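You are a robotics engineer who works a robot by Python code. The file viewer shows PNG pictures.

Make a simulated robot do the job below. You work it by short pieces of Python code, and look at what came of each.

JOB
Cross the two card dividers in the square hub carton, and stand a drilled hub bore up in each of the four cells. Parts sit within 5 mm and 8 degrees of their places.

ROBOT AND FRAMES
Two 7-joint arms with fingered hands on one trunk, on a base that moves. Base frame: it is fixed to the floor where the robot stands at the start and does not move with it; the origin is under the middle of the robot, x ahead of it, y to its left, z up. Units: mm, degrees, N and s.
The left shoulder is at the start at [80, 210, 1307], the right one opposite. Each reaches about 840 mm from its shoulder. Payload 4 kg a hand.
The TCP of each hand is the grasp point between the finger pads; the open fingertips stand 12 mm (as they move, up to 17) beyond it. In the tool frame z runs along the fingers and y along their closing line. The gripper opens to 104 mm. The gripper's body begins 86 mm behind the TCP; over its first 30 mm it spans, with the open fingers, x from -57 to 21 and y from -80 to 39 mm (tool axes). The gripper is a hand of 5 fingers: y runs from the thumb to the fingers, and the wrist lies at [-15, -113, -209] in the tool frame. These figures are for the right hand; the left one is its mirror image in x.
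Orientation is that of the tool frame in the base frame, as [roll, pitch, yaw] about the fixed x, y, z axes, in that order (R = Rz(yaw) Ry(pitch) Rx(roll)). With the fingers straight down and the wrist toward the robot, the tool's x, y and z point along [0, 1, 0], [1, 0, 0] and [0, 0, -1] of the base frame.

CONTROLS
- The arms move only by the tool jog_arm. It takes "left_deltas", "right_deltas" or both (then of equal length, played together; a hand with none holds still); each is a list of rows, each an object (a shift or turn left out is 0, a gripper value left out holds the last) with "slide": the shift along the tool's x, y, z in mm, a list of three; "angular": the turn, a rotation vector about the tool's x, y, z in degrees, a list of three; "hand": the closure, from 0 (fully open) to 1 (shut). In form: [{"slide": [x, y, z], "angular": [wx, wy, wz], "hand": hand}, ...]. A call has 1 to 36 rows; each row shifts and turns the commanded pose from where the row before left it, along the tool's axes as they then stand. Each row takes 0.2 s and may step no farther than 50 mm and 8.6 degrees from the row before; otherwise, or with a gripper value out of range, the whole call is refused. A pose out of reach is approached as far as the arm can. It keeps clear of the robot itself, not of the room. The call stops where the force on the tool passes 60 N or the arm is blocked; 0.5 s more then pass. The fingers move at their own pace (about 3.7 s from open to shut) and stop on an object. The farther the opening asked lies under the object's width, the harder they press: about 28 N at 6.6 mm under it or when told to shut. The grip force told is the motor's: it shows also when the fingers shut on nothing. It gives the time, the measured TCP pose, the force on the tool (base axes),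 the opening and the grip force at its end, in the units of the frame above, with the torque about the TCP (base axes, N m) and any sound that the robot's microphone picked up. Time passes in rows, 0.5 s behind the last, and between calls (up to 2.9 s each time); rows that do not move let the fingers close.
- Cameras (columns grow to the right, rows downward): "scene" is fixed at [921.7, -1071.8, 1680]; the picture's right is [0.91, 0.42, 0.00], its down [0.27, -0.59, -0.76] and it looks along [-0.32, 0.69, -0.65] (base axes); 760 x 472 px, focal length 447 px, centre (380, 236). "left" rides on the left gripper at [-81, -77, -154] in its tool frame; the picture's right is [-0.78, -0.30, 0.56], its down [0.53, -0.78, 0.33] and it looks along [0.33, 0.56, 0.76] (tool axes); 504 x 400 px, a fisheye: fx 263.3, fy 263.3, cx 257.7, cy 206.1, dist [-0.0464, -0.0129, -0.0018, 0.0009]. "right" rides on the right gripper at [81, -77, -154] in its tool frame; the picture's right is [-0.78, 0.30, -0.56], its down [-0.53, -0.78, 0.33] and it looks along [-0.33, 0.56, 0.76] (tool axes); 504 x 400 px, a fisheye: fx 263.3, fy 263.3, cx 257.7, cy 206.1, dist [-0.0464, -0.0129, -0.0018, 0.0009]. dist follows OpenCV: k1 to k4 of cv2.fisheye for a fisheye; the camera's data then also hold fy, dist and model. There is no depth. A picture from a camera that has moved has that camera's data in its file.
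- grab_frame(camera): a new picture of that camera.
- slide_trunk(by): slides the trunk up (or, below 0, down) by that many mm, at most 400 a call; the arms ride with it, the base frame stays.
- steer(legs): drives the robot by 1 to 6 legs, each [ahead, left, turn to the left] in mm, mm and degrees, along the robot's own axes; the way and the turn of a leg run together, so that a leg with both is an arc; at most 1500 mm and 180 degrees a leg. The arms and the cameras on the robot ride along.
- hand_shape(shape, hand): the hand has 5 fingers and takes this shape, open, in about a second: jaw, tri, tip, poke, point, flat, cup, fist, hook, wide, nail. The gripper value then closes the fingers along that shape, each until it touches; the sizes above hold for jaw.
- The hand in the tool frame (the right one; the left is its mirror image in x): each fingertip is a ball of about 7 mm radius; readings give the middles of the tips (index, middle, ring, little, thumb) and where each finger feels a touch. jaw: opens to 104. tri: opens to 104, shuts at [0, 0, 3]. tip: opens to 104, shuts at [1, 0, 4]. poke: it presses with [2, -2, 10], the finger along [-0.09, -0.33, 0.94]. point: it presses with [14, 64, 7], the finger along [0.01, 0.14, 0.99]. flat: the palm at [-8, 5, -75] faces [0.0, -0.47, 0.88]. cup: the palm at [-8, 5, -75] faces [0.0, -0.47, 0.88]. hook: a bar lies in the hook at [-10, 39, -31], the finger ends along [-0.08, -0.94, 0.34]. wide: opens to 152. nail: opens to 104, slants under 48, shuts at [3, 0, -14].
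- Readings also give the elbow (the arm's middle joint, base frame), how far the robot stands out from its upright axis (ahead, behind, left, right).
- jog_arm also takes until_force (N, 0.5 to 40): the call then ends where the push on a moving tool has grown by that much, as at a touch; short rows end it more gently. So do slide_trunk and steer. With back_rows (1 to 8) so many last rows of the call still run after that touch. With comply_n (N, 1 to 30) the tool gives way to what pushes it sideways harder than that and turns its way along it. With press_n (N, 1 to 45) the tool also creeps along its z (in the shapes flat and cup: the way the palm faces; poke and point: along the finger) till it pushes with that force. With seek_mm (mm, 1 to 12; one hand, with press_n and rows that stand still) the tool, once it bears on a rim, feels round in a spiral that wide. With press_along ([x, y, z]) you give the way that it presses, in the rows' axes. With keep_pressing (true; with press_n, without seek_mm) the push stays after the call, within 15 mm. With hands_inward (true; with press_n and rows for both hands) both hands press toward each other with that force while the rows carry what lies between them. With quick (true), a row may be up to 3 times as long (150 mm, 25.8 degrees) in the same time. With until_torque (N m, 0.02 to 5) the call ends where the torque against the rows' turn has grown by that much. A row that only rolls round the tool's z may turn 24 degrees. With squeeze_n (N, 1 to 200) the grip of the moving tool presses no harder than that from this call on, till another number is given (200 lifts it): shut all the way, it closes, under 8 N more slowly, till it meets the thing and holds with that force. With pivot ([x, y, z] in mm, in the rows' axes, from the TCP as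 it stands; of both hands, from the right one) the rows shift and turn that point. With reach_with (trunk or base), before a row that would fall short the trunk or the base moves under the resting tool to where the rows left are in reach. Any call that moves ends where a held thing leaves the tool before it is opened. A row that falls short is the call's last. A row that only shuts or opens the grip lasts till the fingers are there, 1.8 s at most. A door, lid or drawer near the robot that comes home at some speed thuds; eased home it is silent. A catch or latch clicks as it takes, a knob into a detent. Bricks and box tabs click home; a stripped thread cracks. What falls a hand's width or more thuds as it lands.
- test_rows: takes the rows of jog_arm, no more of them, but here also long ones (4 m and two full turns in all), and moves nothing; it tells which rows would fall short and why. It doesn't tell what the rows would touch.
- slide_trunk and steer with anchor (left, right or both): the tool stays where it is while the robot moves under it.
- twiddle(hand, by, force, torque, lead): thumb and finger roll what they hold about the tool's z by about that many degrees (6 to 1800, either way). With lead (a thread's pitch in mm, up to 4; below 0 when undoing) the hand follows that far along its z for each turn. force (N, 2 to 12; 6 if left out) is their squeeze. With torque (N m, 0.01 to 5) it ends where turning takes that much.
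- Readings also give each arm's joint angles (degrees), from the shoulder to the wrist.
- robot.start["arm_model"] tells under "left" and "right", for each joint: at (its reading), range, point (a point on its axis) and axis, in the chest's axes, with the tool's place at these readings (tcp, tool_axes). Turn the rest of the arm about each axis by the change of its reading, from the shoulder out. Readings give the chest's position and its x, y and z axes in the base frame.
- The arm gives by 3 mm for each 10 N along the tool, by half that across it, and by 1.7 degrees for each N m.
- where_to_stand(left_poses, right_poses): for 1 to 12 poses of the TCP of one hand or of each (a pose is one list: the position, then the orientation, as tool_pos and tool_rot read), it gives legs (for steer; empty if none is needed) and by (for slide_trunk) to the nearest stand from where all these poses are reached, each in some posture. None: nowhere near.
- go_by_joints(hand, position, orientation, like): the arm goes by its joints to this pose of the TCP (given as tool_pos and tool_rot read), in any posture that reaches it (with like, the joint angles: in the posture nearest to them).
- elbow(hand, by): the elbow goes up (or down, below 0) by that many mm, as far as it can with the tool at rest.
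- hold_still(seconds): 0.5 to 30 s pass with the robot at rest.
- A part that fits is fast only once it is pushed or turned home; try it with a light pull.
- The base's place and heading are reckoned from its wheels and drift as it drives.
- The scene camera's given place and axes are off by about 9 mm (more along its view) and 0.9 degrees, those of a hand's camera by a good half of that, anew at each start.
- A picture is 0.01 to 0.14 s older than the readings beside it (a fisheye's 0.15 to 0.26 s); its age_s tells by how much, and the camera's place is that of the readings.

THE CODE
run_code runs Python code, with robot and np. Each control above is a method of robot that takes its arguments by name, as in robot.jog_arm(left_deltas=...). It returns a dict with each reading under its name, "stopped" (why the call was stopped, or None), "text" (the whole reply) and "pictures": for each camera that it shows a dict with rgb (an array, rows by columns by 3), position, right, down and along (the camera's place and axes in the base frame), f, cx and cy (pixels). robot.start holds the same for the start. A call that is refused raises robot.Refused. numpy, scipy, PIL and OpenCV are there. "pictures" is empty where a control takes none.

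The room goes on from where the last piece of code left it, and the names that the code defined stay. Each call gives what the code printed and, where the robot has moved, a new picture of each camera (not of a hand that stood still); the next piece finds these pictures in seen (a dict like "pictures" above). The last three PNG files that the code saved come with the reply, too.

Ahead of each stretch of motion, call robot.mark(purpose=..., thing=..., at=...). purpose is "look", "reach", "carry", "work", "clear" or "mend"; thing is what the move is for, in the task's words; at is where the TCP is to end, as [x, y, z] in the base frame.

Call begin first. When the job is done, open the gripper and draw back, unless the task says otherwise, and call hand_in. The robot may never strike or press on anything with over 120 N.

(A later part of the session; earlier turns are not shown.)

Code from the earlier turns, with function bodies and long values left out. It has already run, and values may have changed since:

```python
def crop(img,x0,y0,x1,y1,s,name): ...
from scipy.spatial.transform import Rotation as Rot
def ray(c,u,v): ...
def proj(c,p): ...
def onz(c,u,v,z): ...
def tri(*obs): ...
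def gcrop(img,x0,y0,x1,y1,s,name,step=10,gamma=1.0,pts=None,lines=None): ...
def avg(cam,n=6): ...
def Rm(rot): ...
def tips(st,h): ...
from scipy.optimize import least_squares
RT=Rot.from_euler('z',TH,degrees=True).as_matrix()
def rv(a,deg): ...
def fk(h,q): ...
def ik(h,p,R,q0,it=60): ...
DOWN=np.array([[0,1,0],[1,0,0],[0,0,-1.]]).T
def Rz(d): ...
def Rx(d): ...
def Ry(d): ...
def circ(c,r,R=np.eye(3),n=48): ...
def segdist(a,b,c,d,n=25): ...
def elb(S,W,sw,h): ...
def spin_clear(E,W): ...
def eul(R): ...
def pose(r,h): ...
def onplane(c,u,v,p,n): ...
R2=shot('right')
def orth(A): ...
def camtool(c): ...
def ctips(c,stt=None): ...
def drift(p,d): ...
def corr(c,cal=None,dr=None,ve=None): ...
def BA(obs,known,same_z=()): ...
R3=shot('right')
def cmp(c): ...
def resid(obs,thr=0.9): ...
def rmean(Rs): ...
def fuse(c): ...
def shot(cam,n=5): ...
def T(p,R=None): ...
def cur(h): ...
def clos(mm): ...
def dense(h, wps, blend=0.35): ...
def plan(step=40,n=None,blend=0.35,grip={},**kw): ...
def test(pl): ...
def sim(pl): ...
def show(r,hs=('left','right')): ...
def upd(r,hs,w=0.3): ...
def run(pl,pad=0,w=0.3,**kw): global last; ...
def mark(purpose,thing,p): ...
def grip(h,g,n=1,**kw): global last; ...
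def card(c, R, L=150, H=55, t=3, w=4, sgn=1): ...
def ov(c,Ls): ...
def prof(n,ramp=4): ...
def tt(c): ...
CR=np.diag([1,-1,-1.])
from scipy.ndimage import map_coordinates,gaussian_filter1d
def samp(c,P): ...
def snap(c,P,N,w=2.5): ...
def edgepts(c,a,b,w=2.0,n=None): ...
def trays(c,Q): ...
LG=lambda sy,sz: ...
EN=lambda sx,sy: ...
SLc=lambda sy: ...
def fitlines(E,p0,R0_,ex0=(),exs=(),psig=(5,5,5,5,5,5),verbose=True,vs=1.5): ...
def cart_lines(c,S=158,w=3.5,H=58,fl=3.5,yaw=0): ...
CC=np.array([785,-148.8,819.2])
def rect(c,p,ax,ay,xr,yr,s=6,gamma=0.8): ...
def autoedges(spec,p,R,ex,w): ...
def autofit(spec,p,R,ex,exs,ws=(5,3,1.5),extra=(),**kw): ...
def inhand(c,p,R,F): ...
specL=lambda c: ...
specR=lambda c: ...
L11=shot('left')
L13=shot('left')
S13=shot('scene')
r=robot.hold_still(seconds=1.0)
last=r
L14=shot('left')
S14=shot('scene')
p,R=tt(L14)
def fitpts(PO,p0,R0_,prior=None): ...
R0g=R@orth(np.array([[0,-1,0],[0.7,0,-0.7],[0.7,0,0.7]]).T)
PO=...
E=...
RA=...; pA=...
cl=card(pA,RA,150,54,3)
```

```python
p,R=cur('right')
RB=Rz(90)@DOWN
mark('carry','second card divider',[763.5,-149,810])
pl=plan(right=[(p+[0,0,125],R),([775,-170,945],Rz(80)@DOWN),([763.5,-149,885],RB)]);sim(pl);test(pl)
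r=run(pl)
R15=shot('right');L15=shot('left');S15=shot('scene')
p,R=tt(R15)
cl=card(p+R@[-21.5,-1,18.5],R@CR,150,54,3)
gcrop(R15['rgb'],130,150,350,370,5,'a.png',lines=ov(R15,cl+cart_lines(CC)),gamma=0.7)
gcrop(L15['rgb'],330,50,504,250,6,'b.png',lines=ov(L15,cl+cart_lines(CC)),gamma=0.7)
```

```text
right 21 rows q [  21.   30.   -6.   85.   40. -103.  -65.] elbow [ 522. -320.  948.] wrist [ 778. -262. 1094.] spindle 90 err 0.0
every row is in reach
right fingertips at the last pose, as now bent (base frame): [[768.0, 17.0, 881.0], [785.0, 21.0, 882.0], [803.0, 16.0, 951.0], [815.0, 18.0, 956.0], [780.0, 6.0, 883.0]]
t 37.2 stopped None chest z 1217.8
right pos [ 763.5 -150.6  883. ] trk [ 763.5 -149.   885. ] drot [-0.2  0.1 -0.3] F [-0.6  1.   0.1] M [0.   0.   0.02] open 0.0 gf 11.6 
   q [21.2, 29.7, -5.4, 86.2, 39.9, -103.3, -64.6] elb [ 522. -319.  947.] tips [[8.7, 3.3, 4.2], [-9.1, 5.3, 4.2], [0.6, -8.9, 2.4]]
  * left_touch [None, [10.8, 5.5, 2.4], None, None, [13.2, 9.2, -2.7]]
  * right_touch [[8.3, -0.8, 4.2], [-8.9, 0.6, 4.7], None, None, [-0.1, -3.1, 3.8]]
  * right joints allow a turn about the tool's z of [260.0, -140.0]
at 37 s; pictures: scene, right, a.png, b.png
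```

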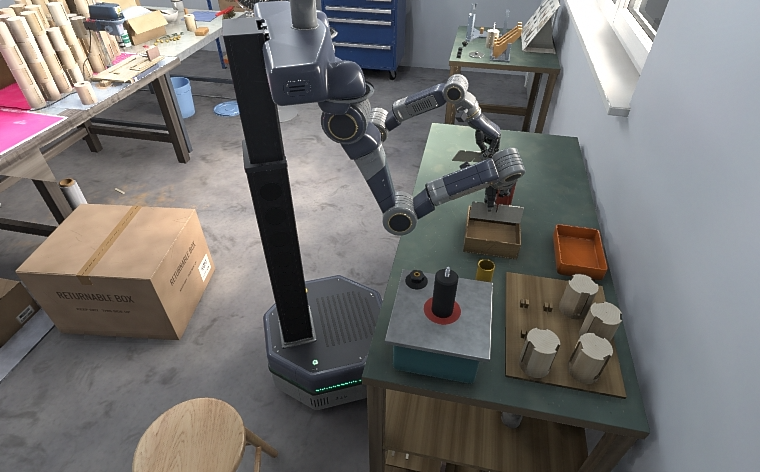

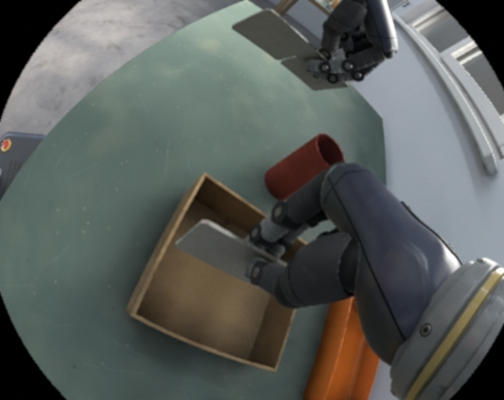

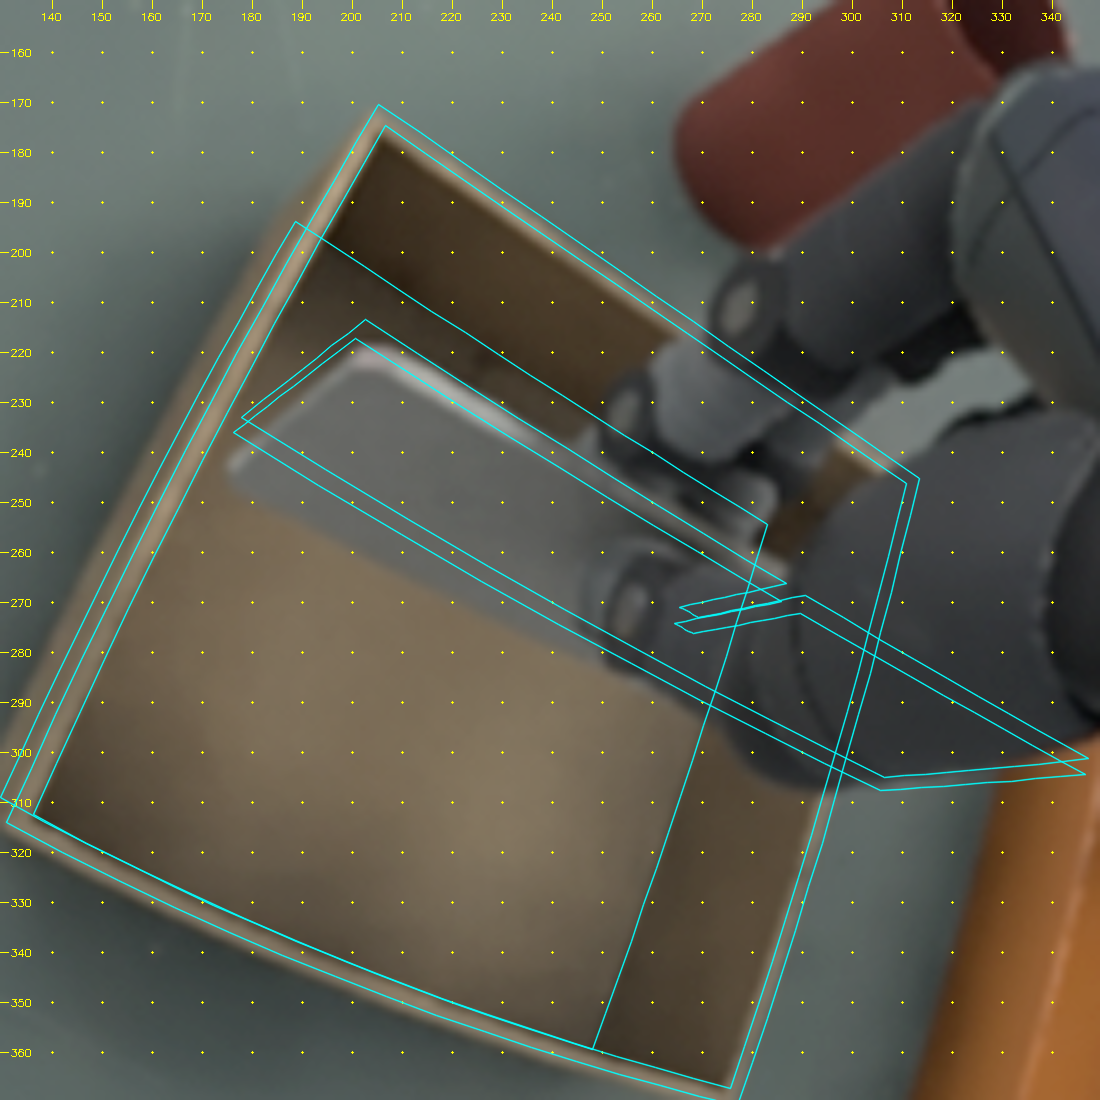

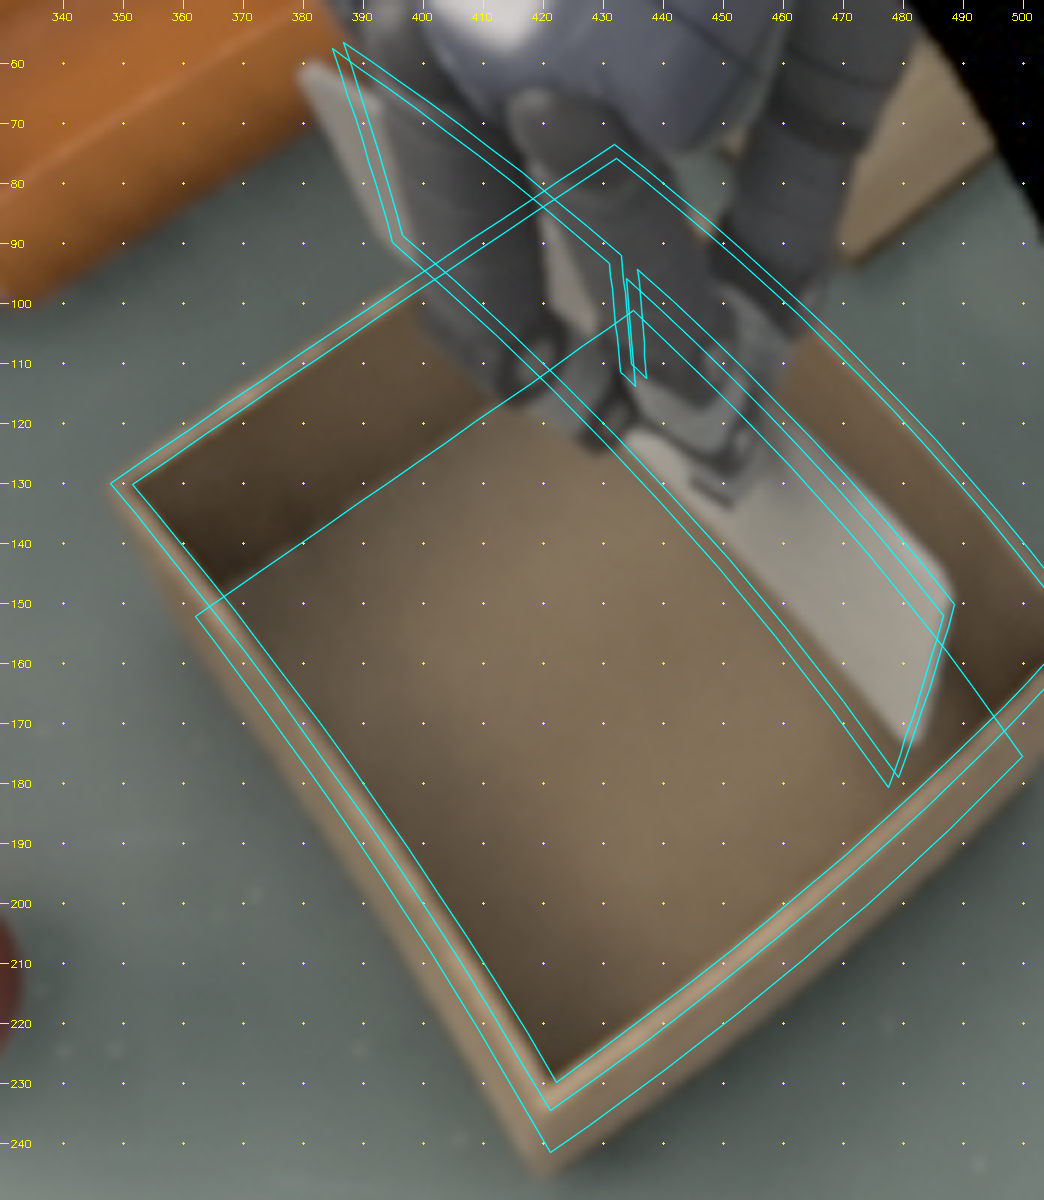

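```python
from scipy.special import erf
def band(c,a,b,nrm,half=6,w0=3.3):
    # bright band between 3D points a,b (table frame), offsets along nrm in mm -> (edge1, edge2, sigma)
    s=np.arange(-half,half+.01,0.2);P=np.linspace(a,b,16)[:,None]+s[None,:,None]*np.array(nrm)
    uv=proj(corr(c),P.reshape(-1,3)@RT.T).reshape(16,len(s),2);I=(samp(c,uv)/255).mean(0)
    def f(x):
        A1=.5+.5*erf((s-x[0])/x[2]/1.414);A2=.5+.5*erf((s-x[1])/x[2]/1.414);A=np.stack([1-A1,A1-A2,A2],1)
        return (A@np.linalg.lstsq(A,I,rcond=None)[0]-I).ravel()
    g=gaussian_filter1d(I.sum(1),3);g[np.abs(s)>half-2]=0;m=s[g.argmax()]
    o=least_squares(f,[m-w0/2,m+w0/2,0.9]);return o.x,np.sqrt(np.mean(o.fun**2))*255
SID={'N':([-1,0,0],[0,1,0]),'F':([1,0,0],[0,1,0]),'L':([0,1,0],[1,0,0]),'R':([0,-1,0],[1,0,0])}
CS=154.8;CY=0.
def rimobs(c,segs,pr=False):
    O=[]
    for sd,t in segs:
        n,d=[Rz(CY)@np.array(a,float) for a in SID[sd]];m=CC+n*CS/2+d*t
        x,e=band(c,m-d*7,m+d*7,n)
        if pr: print(sd,t,'mid %.2f w %.2f sig %.2f e %.1f'%((x[0]+x[1])/2,x[1]-x[0],x[2],e))
        if 1.5<x[1]-x[0]<5.5 and abs(x[0]+x[1])<9: O.append((sd,proj(corr(c),RT@(m+n*(x[0]+x[1])/2))[0]))
    return O
full=[(s_,t) for s_ in 'NFLR' for t in(-55,-20,20,55)]
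RO={}
RO['R15']=(R15,rimobs(R15,[(s_,t) for s_ in 'NR' for t in(-55,-20,20,55)]+[('L',-60),('L',-30),('L',-5),('F',-62),('F',-35),('F',-15)],True))
RO['L11']=(L11,rimobs(L11,[(s_,t) for s_ in 'FL' for t in(-55,-20,20,55)]+[('N',60),('N',20),('N',-20),('R',55),('R',10),('R',-30)],True))
RO['R3']=(R3,rimobs(R3,full));RO['R2']=(R2,rimobs(R2,full))
```

```text
N -55 mid 0.01 w 3.33 sig 0.76 e 0.5
N -20 mid 0.11 w 3.46 sig 0.82 e 0.6
N 20 mid 0.09 w 3.59 sig 0.90 e 0.9
N 55 mid 0.02 w 3.78 sig 1.01 e 2.0
R -55 mid 1.22 w 3.59 sig 0.78 e 1.1
R -20 mid 1.26 w 3.39 sig 0.79 e 1.2
R 20 mid 1.17 w 3.53 sig 0.85 e 1.3
R 55 mid 1.10 w 3.81 sig 0.97 e 0.9
L -60 mid -2.10 w 4.12 sig 1.31 e 0.9
L -30 mid -2.06 w 4.02 sig 1.28 e 0.9
L -5 mid -2.01 w 3.96 sig 1.38 e 0.6
F -62 mid -1.17 w 3.73 sig 1.42 e 0.4
F -35 mid -1.19 w 3.87 sig 1.44 e 0.4
F -15 mid -1.23 w 4.00 sig 1.46 e 0.4
F -55 mid 0.01 w 4.09 sig 1.65 e 0.5
F -20 mid 0.21 w 4.09 sig 1.63 e 0.4
F 20 mid 0.22 w 3.92 sig 1.64 e 0.3
F 55 mid 0.28 w 4.12 sig 1.53 e 0.5
L -55 mid 1.75 w 3.53 sig 0.95 e 1.1
L -20 mid 1.81 w 3.79 sig 1.05 e 1.0
L 20 mid 1.59 w 3.70 sig 1.05 e 0.9
L 55 mid 1.47 w 4.13 sig 1.18 e 0.9
N 60 mid -0.46 w 3.63 sig 0.96 e 0.8
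N 20 mid -0.31 w 3.62 sig 0.92 e 0.7
N -20 mid -0.21 w 3.73 sig 0.95 e 0.6
R 55 mid -1.76 w 4.50 sig 1.61 e 0.7
R 10 mid -2.00 w 4.58 sig 1.68 e 0.8
R -30 mid -2.26 w 4.56 sig 1.58 e 1.0
at 37 s; pictures: none, as the robot has not moved
```

```python
def align(c,O,sig=(1.2,1.2,1.2,.15,.15,.15)):
    def f(x):
        cc=corr(c,ve=x);r=[]
        for sd,uv in O:
            n=Rz(CY)@np.array(SID[sd][0],float);r.append(((onz(cc,*uv,CC[2])@RT-CC)@n-CS/2)/0.15)
        return np.r_[r,x/np.array(sig)]
    s=least_squares(f,np.zeros(6),loss='soft_l1');c['ve']=s.x
    A=np.stack([c['right'],c['down'],c['along']],1)
    print(c['name'],'shift(table)',((A@s.x[:3])@RT).round(2),'rot',((A@s.x[3:])@RT).round(2),'res mm',(np.abs(s.fun[:-6]).max()*.15).round(2))
CS=154.4
for k,(c,O) in RO.items(): align(c,O)
L15['ve']=L11['ve'];RO['L15']=(L15,rimobs(L15,[('L',t) for t in(-55,-20,20,55)]+[('N',60),('N',20),('N',-20),('F',60),('F',30),('R',-30),('R',-10)]));align(*RO['L15'])
p,R=tt(R15)
E=[(R15,edgepts(R15,(210,220.5),(240,238.5)),LG(-1,1)),(R15,edgepts(R15,(207,224),(238,242),w=1.5),LG(1,1)),(R15,edgepts(R15,(179,249),(247,282)),LG(1,-1)),(R15,edgepts(R15,(177,240),(198,222)),EN(1,-1)),
(L15,edgepts(L15,(438,128),(478,170)),LG(-1,-1)),(L15,edgepts(L15,(465,120),(486,142)),LG(1,1)),(L15,edgepts(L15,(488.3,151),(483.8,170)),EN(1,1)),(L15,edgepts(L15,(380,64),(393,86)),EN(-1,-1))]
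pB,RB_,ex=fitlines(E,p+R@[-21.5,-1,18.5],R@CR,(150,54,3),(2,1,.2),vs=0.5)
B_in=inhand(R15,pB,RB_,CR);print(pB-CC,np.degrees(Rot.from_matrix(RB_@Rz(180)).as_rotvec()))
cl=card(pB,RB_,*ex)
gcrop(R15['rgb'],160,200,300,300,8,'a.png',lines=ov(R15,cl),gamma=0.7,pts=np.vstack([e[1] for e in E if e[0] is R15]))
gcrop(L15['rgb'],365,50,504,190,7,'b.png',lines=ov(L15,cl+cart_lines(CC,CS+3,3)),gamma=0.7,pts=np.vstack([e[1] for e in E if e[0] is L15]))
gcrop(S15['rgb'],455,190,535,265,13,'c.png',lines=ov(S15,cl+cart_lines(CC,CS+3,3)),gamma=0.7)
```

```text
right shift(table) [-0.25  1.47  0.63] rot [-0.02 -0.11 -0.02] res mm 0.1
left shift(table) [ 0.32 -1.84  0.04] rot [-0.07  0.14  0.11] res mm 0.11
right shift(table) [ 1.56  0.44 -0.4 ] rot [ 0.02  0.04 -0.07] res mm 0.16
right shift(table) [ 0.02 -0.56 -0.3 ] rot [-0.19  0.1  -0.07] res mm 0.12
left shift(table) [ 0.41 -1.4  -0.95] rot [-0.09  0.02  0.07] res mm 0.56
fit [-0.85, -0.08, 2.36, 7.11, -0.6, 3.65, 149.6, 53.48, 3.37, -0.2, 0.03, -0.02] 
 sd [0.57, 0.28, 0.64, 0.15, 0.29, 0.19, 1.0, 0.35, 0.13, 0.21, 0.49, 0.49] 
 res [(0.06, 0.12), (-0.07, 0.15), (0.01, 0.23), (-0.02, 0.11), (-0.02, 0.06), (0.01, 0.06), (-0.03, 0.18), (0.01, 0.11)]
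in hand [-22.35  -0.92  16.14] [ 7.11  0.6  -3.65]
[ 0.10652152 -3.23453568 48.90773763] [-7.35950939  0.75306621  3.36257057]
at 37 s; pictures: a.png, b.png, c.png
```

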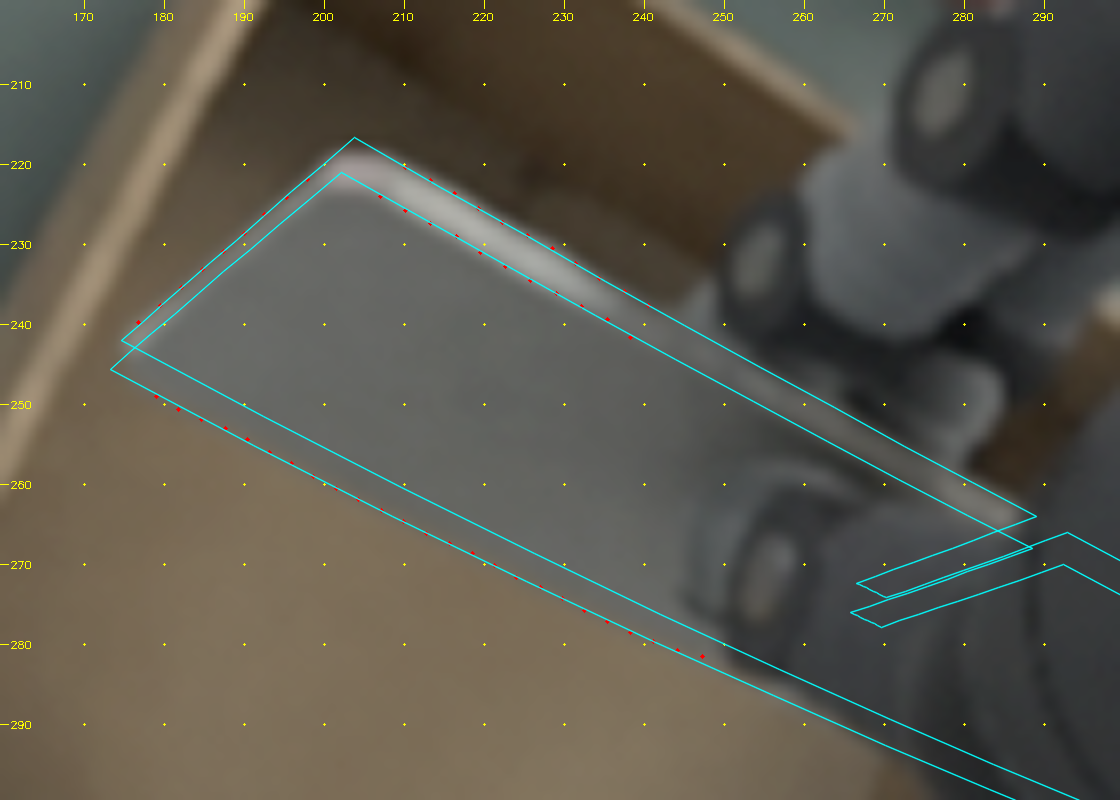

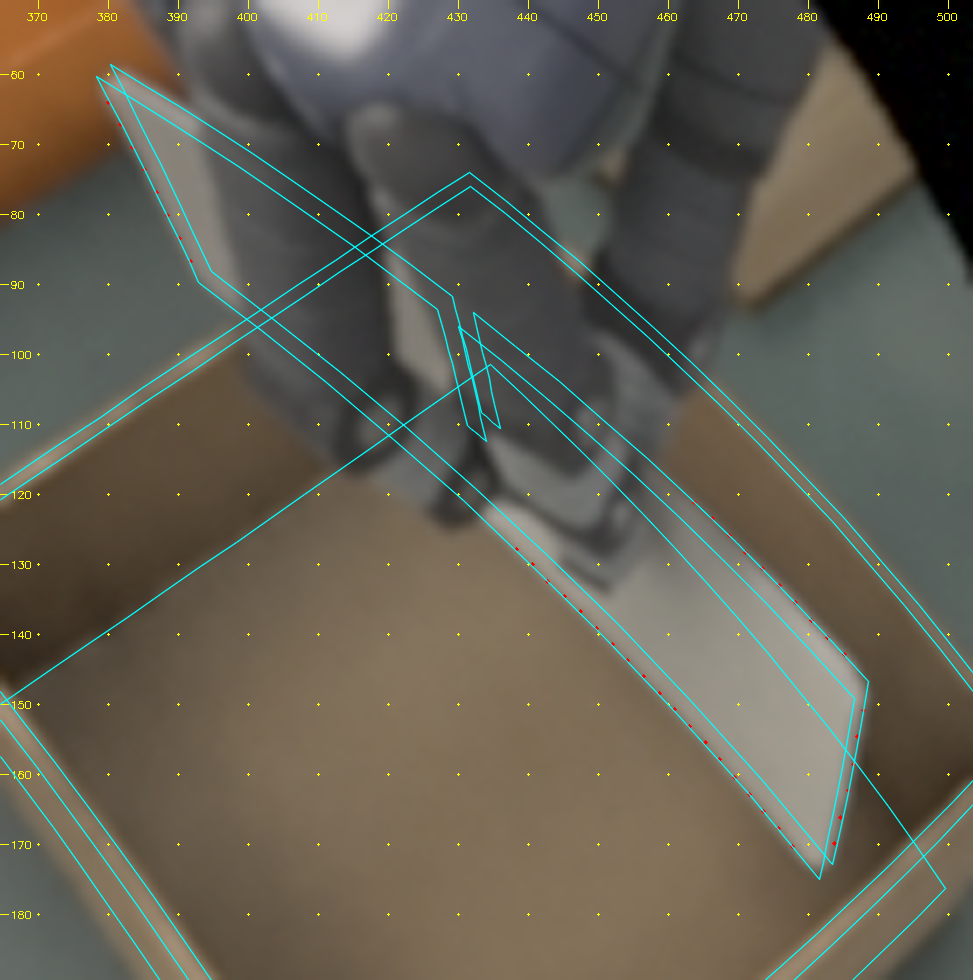

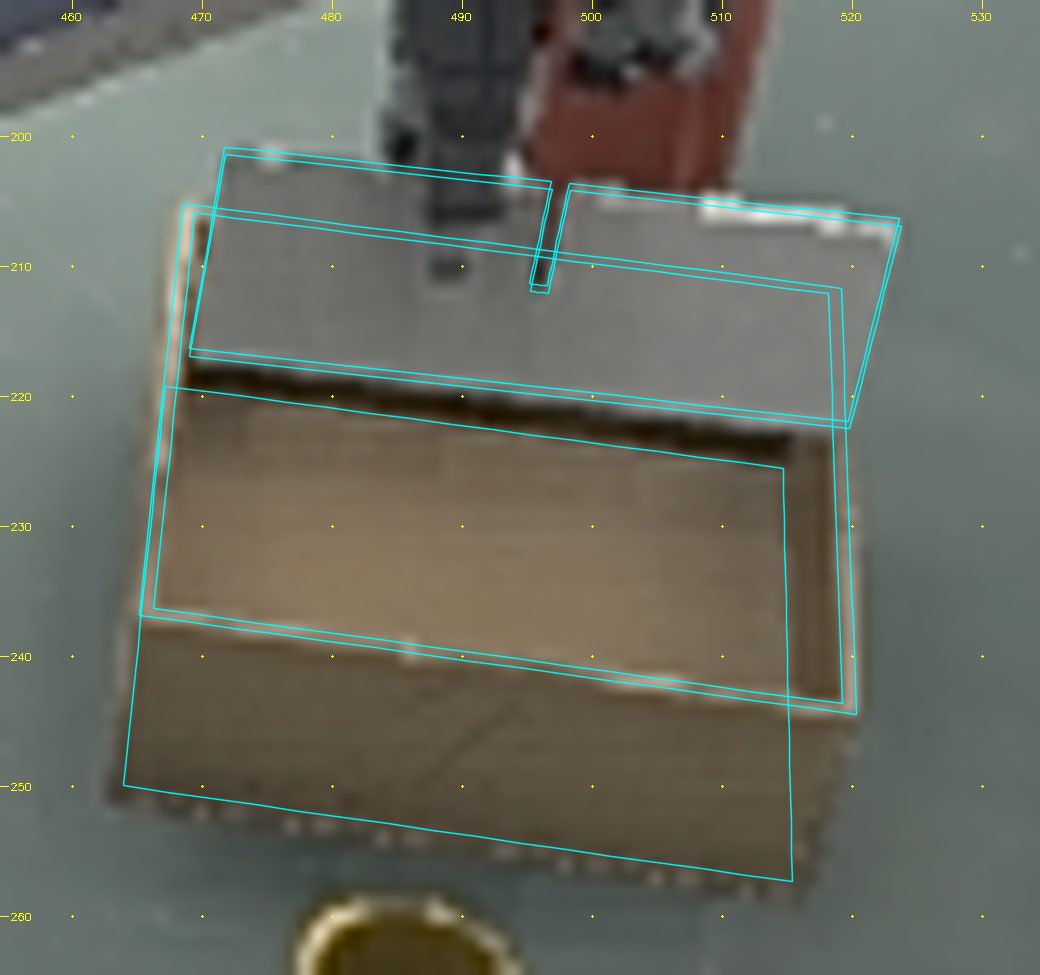

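```python
def objmove(h,X,Y):
    p,R=cur(h);D=Y[1]@X[1].T
    return (np.array(Y[0])+D@(p-X[0]),D@R)
pl=plan(right=[objmove('right',(pB,RB_),(CC+[0,0,27+4],Rz(180)))],step=14)
r=run(pl)
R16=shot('right');L16=shot('left');L16['ve']=L15['ve']
segR=[('N',t) for t in(-55,-30,30,55)]+[('R',t) for t in(-55,-20,20,55)]+[('L',-60),('L',-40),('F',-62),('F',-40)]
align(R16,rimobs(R16,segR))
p,R=tt(R16)
specBR=lambda c:[(c,LG(-1,1),[(38,68)]),(c,LG(1,1),[(38,68)]),(c,LG(1,-1),[(8,66)]),(c,EN(1,-1),[(-20,20)])]
specBL=lambda c:[(c,LG(-1,-1),[(20,68)]),(c,LG(1,1),[(48,70)]),(c,EN(1,1),[(-20,20)])]
pB,RB_=CC+[0,0,31],Rz(180)
cl=card(pB,RB_,*ex)
gcrop(R16['rgb'],130,150,350,370,5,'a.png',lines=ov(R16,cl+cart_lines(CC,CS+3,3)),gamma=0.7)
gcrop(L16['rgb'],345,50,504,220,7,'b.png',lines=ov(L16,cl+cart_lines(CC,CS+3,3)),gamma=0.7)
```

```text
t 38.6 stopped None chest z 1217.8
right pos [ 764.7 -147.7  869.3] trk [ 763.3 -147.1  866.5] drot [-0.3  0.   0.1] F [-0.5  0.1  0.3] M [0.   0.01 0.  ] open 0.0 gf 12.2 
   q [22.3, 24.7, -2.3, 86.4, 44.3, -97.2, -68.0] elb [ 497. -324.  939.] tips [[8.7, 3.3, 4.2], [-9.1, 5.3, 4.2], [0.6, -8.9, 2.4]]
  * left_touch [None, [10.9, 5.6, 2.3], None, None, [13.2, 11.0, -2.8]]
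  * right_touch [[8.2, -1.2, 3.7], [-9.2, 0.0, 3.9], None, None, [0.5, -3.2, 3.3]]
  * right joints allow a turn about the tool's z of [260.0, -140.0]
right shift(table) [ 0.35  1.38 -0.05] rot [-0.08 -0.08 -0.  ] res mm 0.41
at 39 s; pictures: scene, right, a.png, b.png
```

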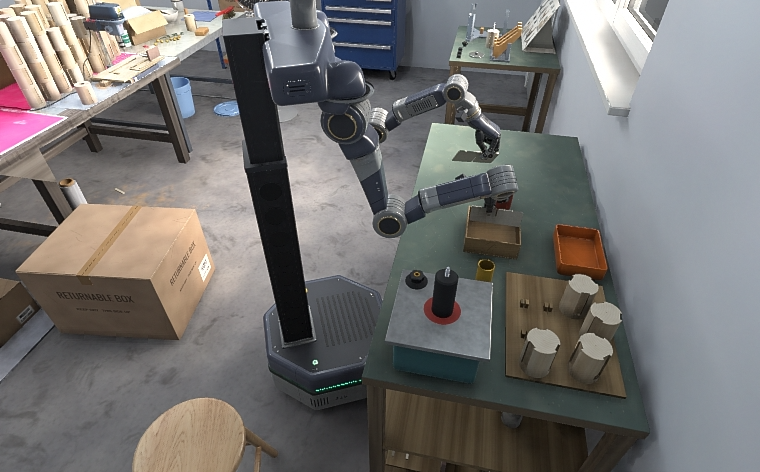

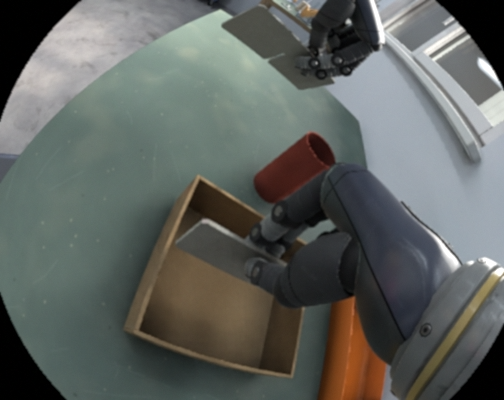

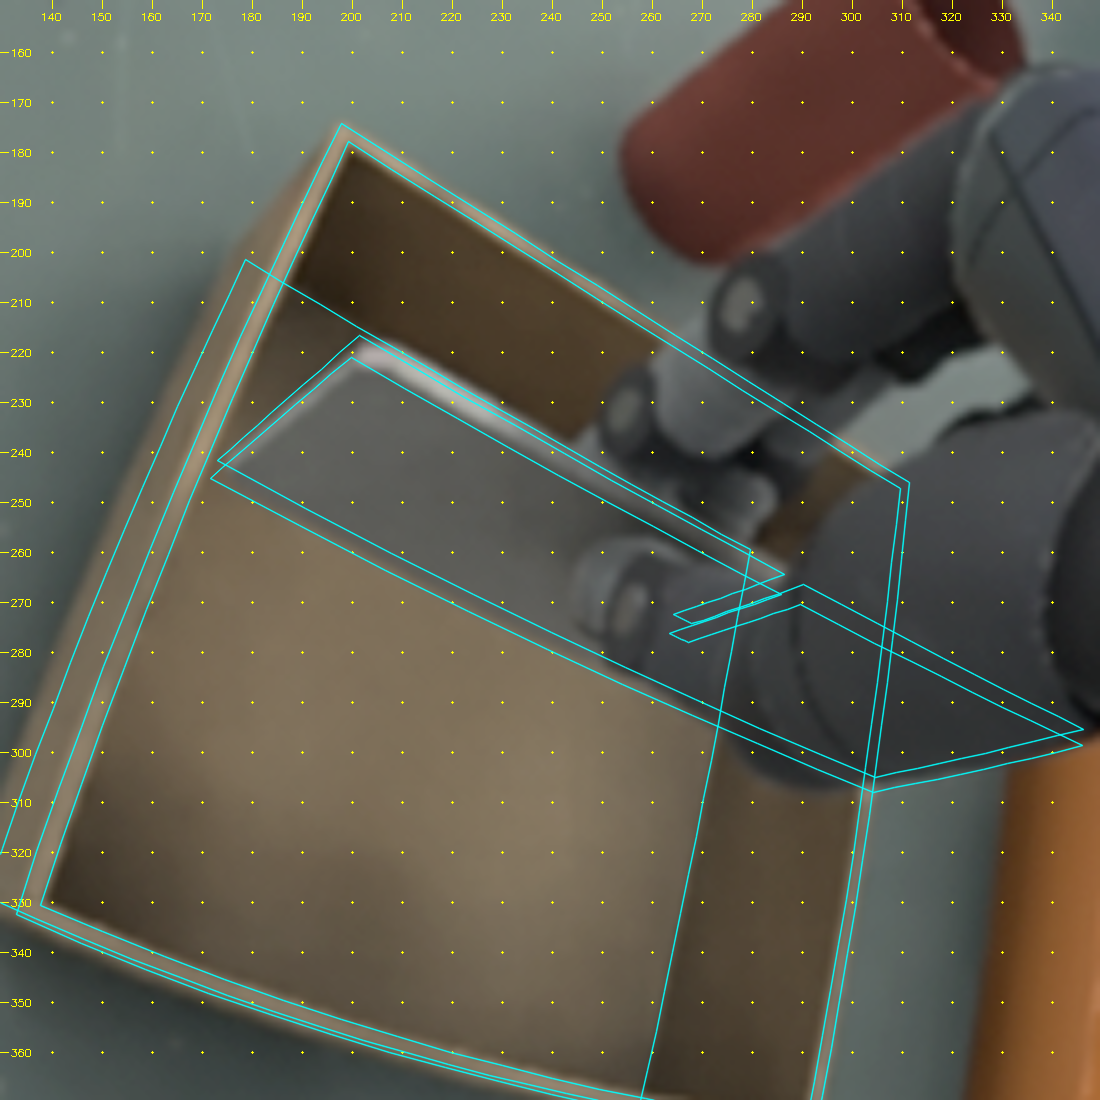

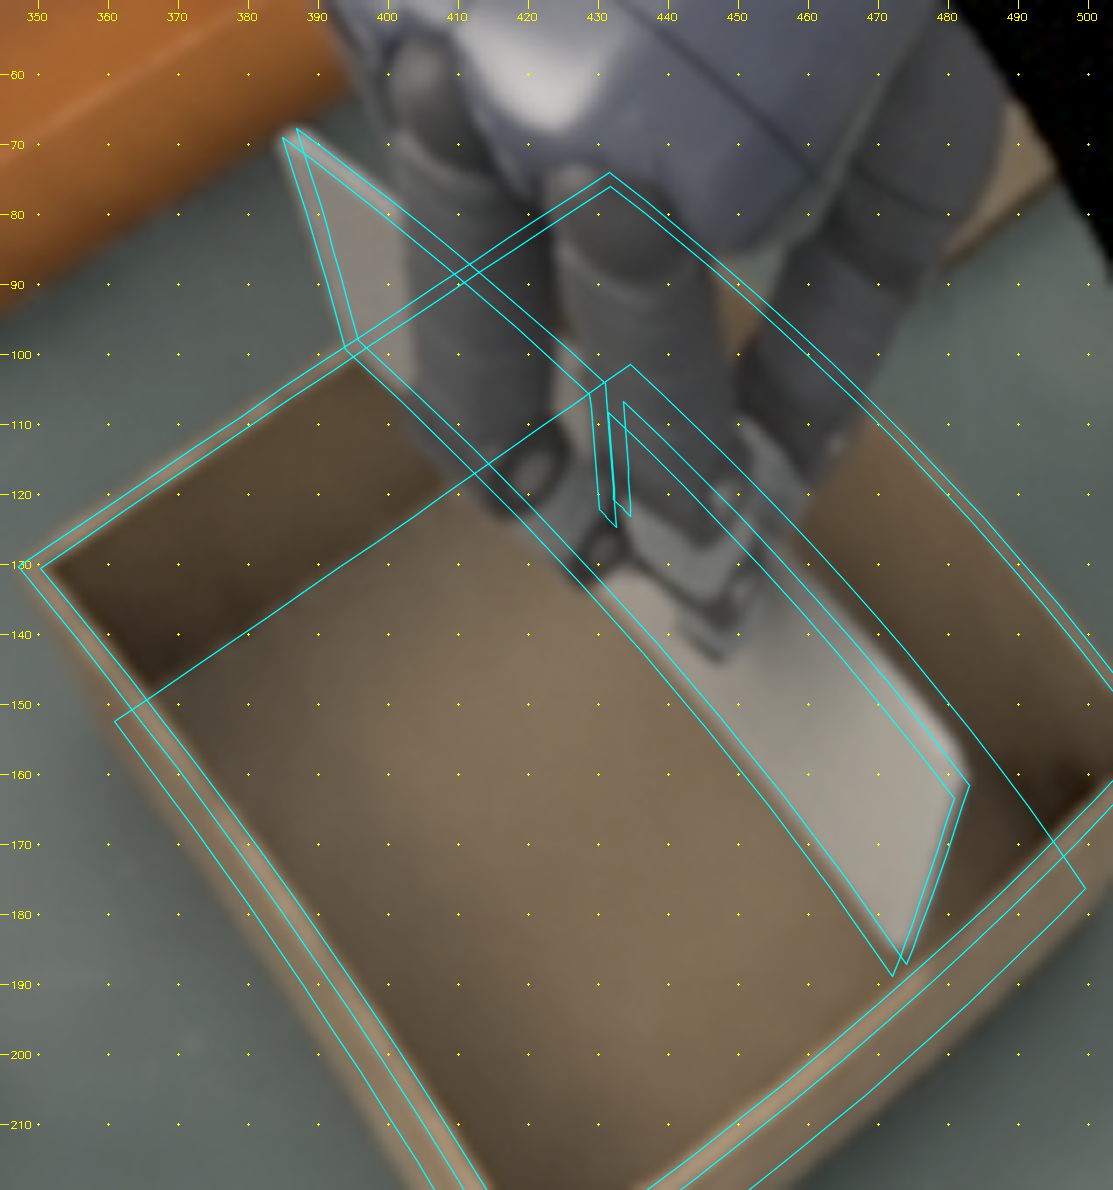

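```python
specBL=lambda c:[(c,LG(-1,-1),[(20,68)]),(c,LG(1,1),[(48,70)]),(c,EN(1,1),[(-20,20)]),(c,EN(-1,-1),[(-15,20)])]
def rep(p,R,Rt): print('off',(p-CC).round(2),'rot',np.degrees(Rot.from_matrix(R@Rt.T).as_rotvec()).round(2))
pB,RB_,ex,E=autofit(specBR(R16)+specBL(L16),CC+[0.5,0,33],Rz(180),(149.6,53.5,3.3),(1,.5,.2),ws=(2.2,1.5),vs=0.5)
rep(pB,RB_,Rz(180));B_in=inhand(R16,pB,RB_,CR)
cl=card(pB,RB_,*ex)
gcrop(L16['rgb'],365,50,504,200,7,'b.png',lines=ov(L16,cl),gamma=0.7,pts=np.vstack([e[1] for e in E if e[0] is L16]))
gcrop(R16['rgb'],210,0,400,110,6,'c.png',lines=ov(R16,card(pA,RA,150,54,3)),gamma=0.7)
```

```text
fit [-0.05, 0.04, 0.02, -0.03, 0.0, -0.02, 149.31, 52.91, 3.49, -0.26, 0.13, -0.04] 
 sd [0.46, 0.36, 0.61, 0.15, 0.28, 0.19, 0.79, 0.31, 0.12, 0.21, 0.51, 0.49] 
 res [(0.15, 0.4), (-0.07, 0.13), (0.02, 0.14), (-0.01, 0.08), (-0.02, 0.05), (0.01, 0.05), (-0.02, 0.13), (0.01, 0.11)]
off [ 0.55 -0.22 33.37] rot [-0.36  0.74  0.32]
in hand [-22.24  -1.35  16.65] [ 7.26  1.49 -3.63]
at 39 s; pictures: b.png, c.png
```

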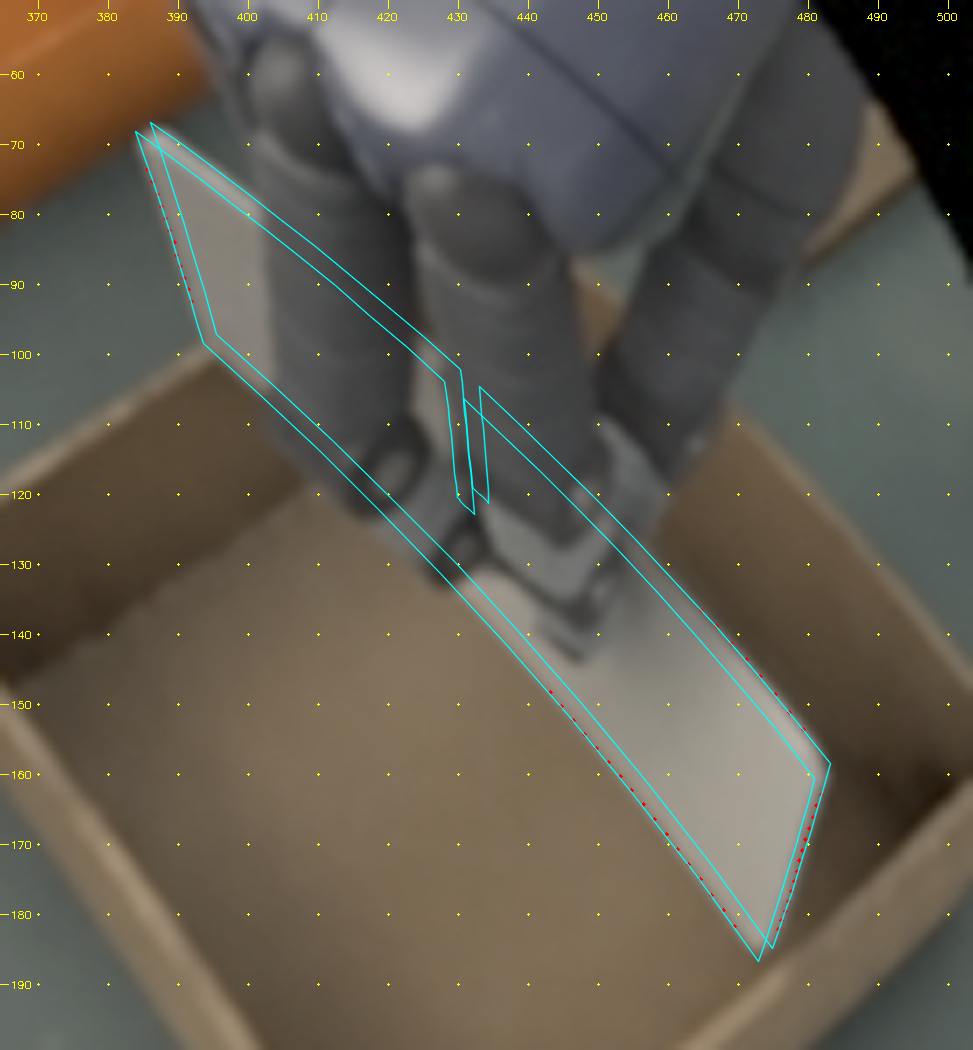

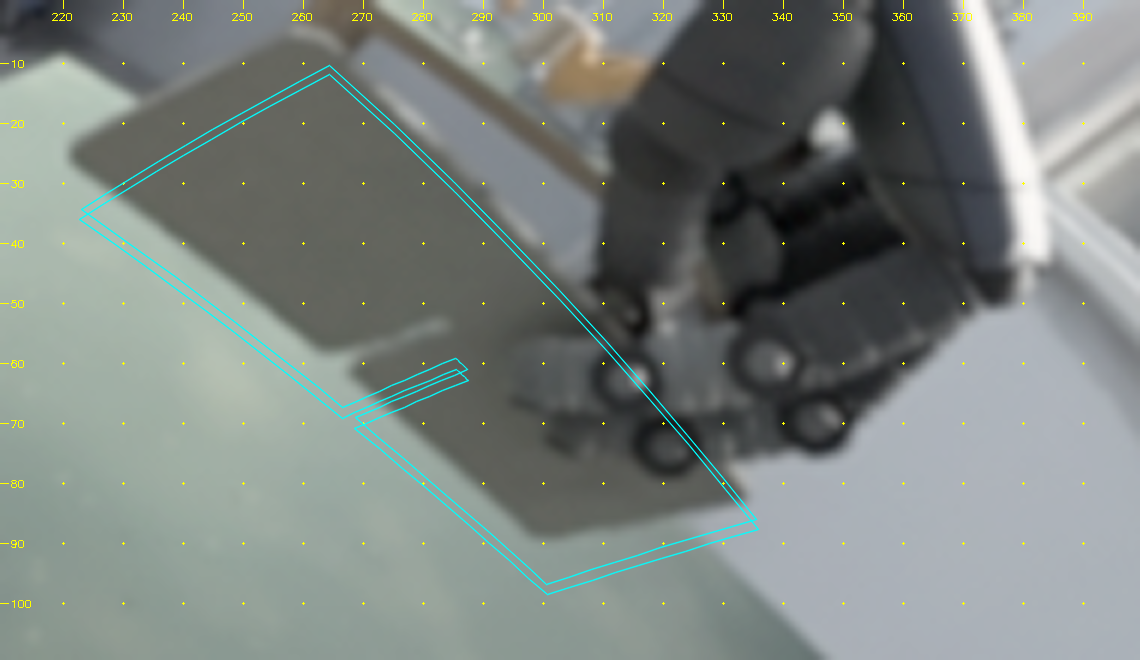

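```python
X=(pB,RB_)
pl=plan(right=[objmove('right',X,(CC+[0,0,29],Rz(180))),objmove('right',X,(CC+[0,0,-24.5],Rz(180)))],step=5)
r=run(pl,until_force=2.5)
R17=shot('right');L17=shot('left');L17['ve']=L15['ve']
align(R17,rimobs(R17,segR))
pB,RB_=CC+[0,0,-24.5],Rz(180)
cl=card(pB,RB_,*ex)
gcrop(R17['rgb'],130,140,360,370,5,'a.png',lines=ov(R17,cl+cart_lines(CC,CS+3,3)),gamma=0.7)
gcrop(L17['rgb'],345,70,504,240,7,'b.png',lines=ov(L17,cl+cart_lines(CC,CS+3,3)),gamma=0.7)
```

```text
t 42.0 stopped None chest z 1217.8
right pos [ 761.6 -146.4  809.2] trk [ 763.  -147.   809.2] drot [-0.1  0.2 -0.1] F [-0.8  0.8 -0.4] M [-0.02 -0.02  0.02] open 0.0 gf 11.9 
   q [22.3, 20.0, -2.2, 80.5, 44.1, -88.8, -75.4] elb [ 472. -326.  930.] tips [[8.7, 3.3, 4.2], [-9.1, 5.3, 4.2], [-0.4, -7.0, 3.6]]
  * left_touch [None, [10.6, 6.1, 3.1], None, None, [12.6, 10.2, -2.7]]
  * right_touch [[8.9, 0.1, 4.1], [-9.4, 0.7, 3.9], None, None, [-0.1, -2.9, 3.6]]
  * right joints allow a turn about the tool's z of [260.0, -130.0]
right shift(table) [ 1.14  1.36 -0.05] rot [-0.03 -0.06 -0.18] res mm 0.2
at 42 s; pictures: scene, right, a.png, b.png
```

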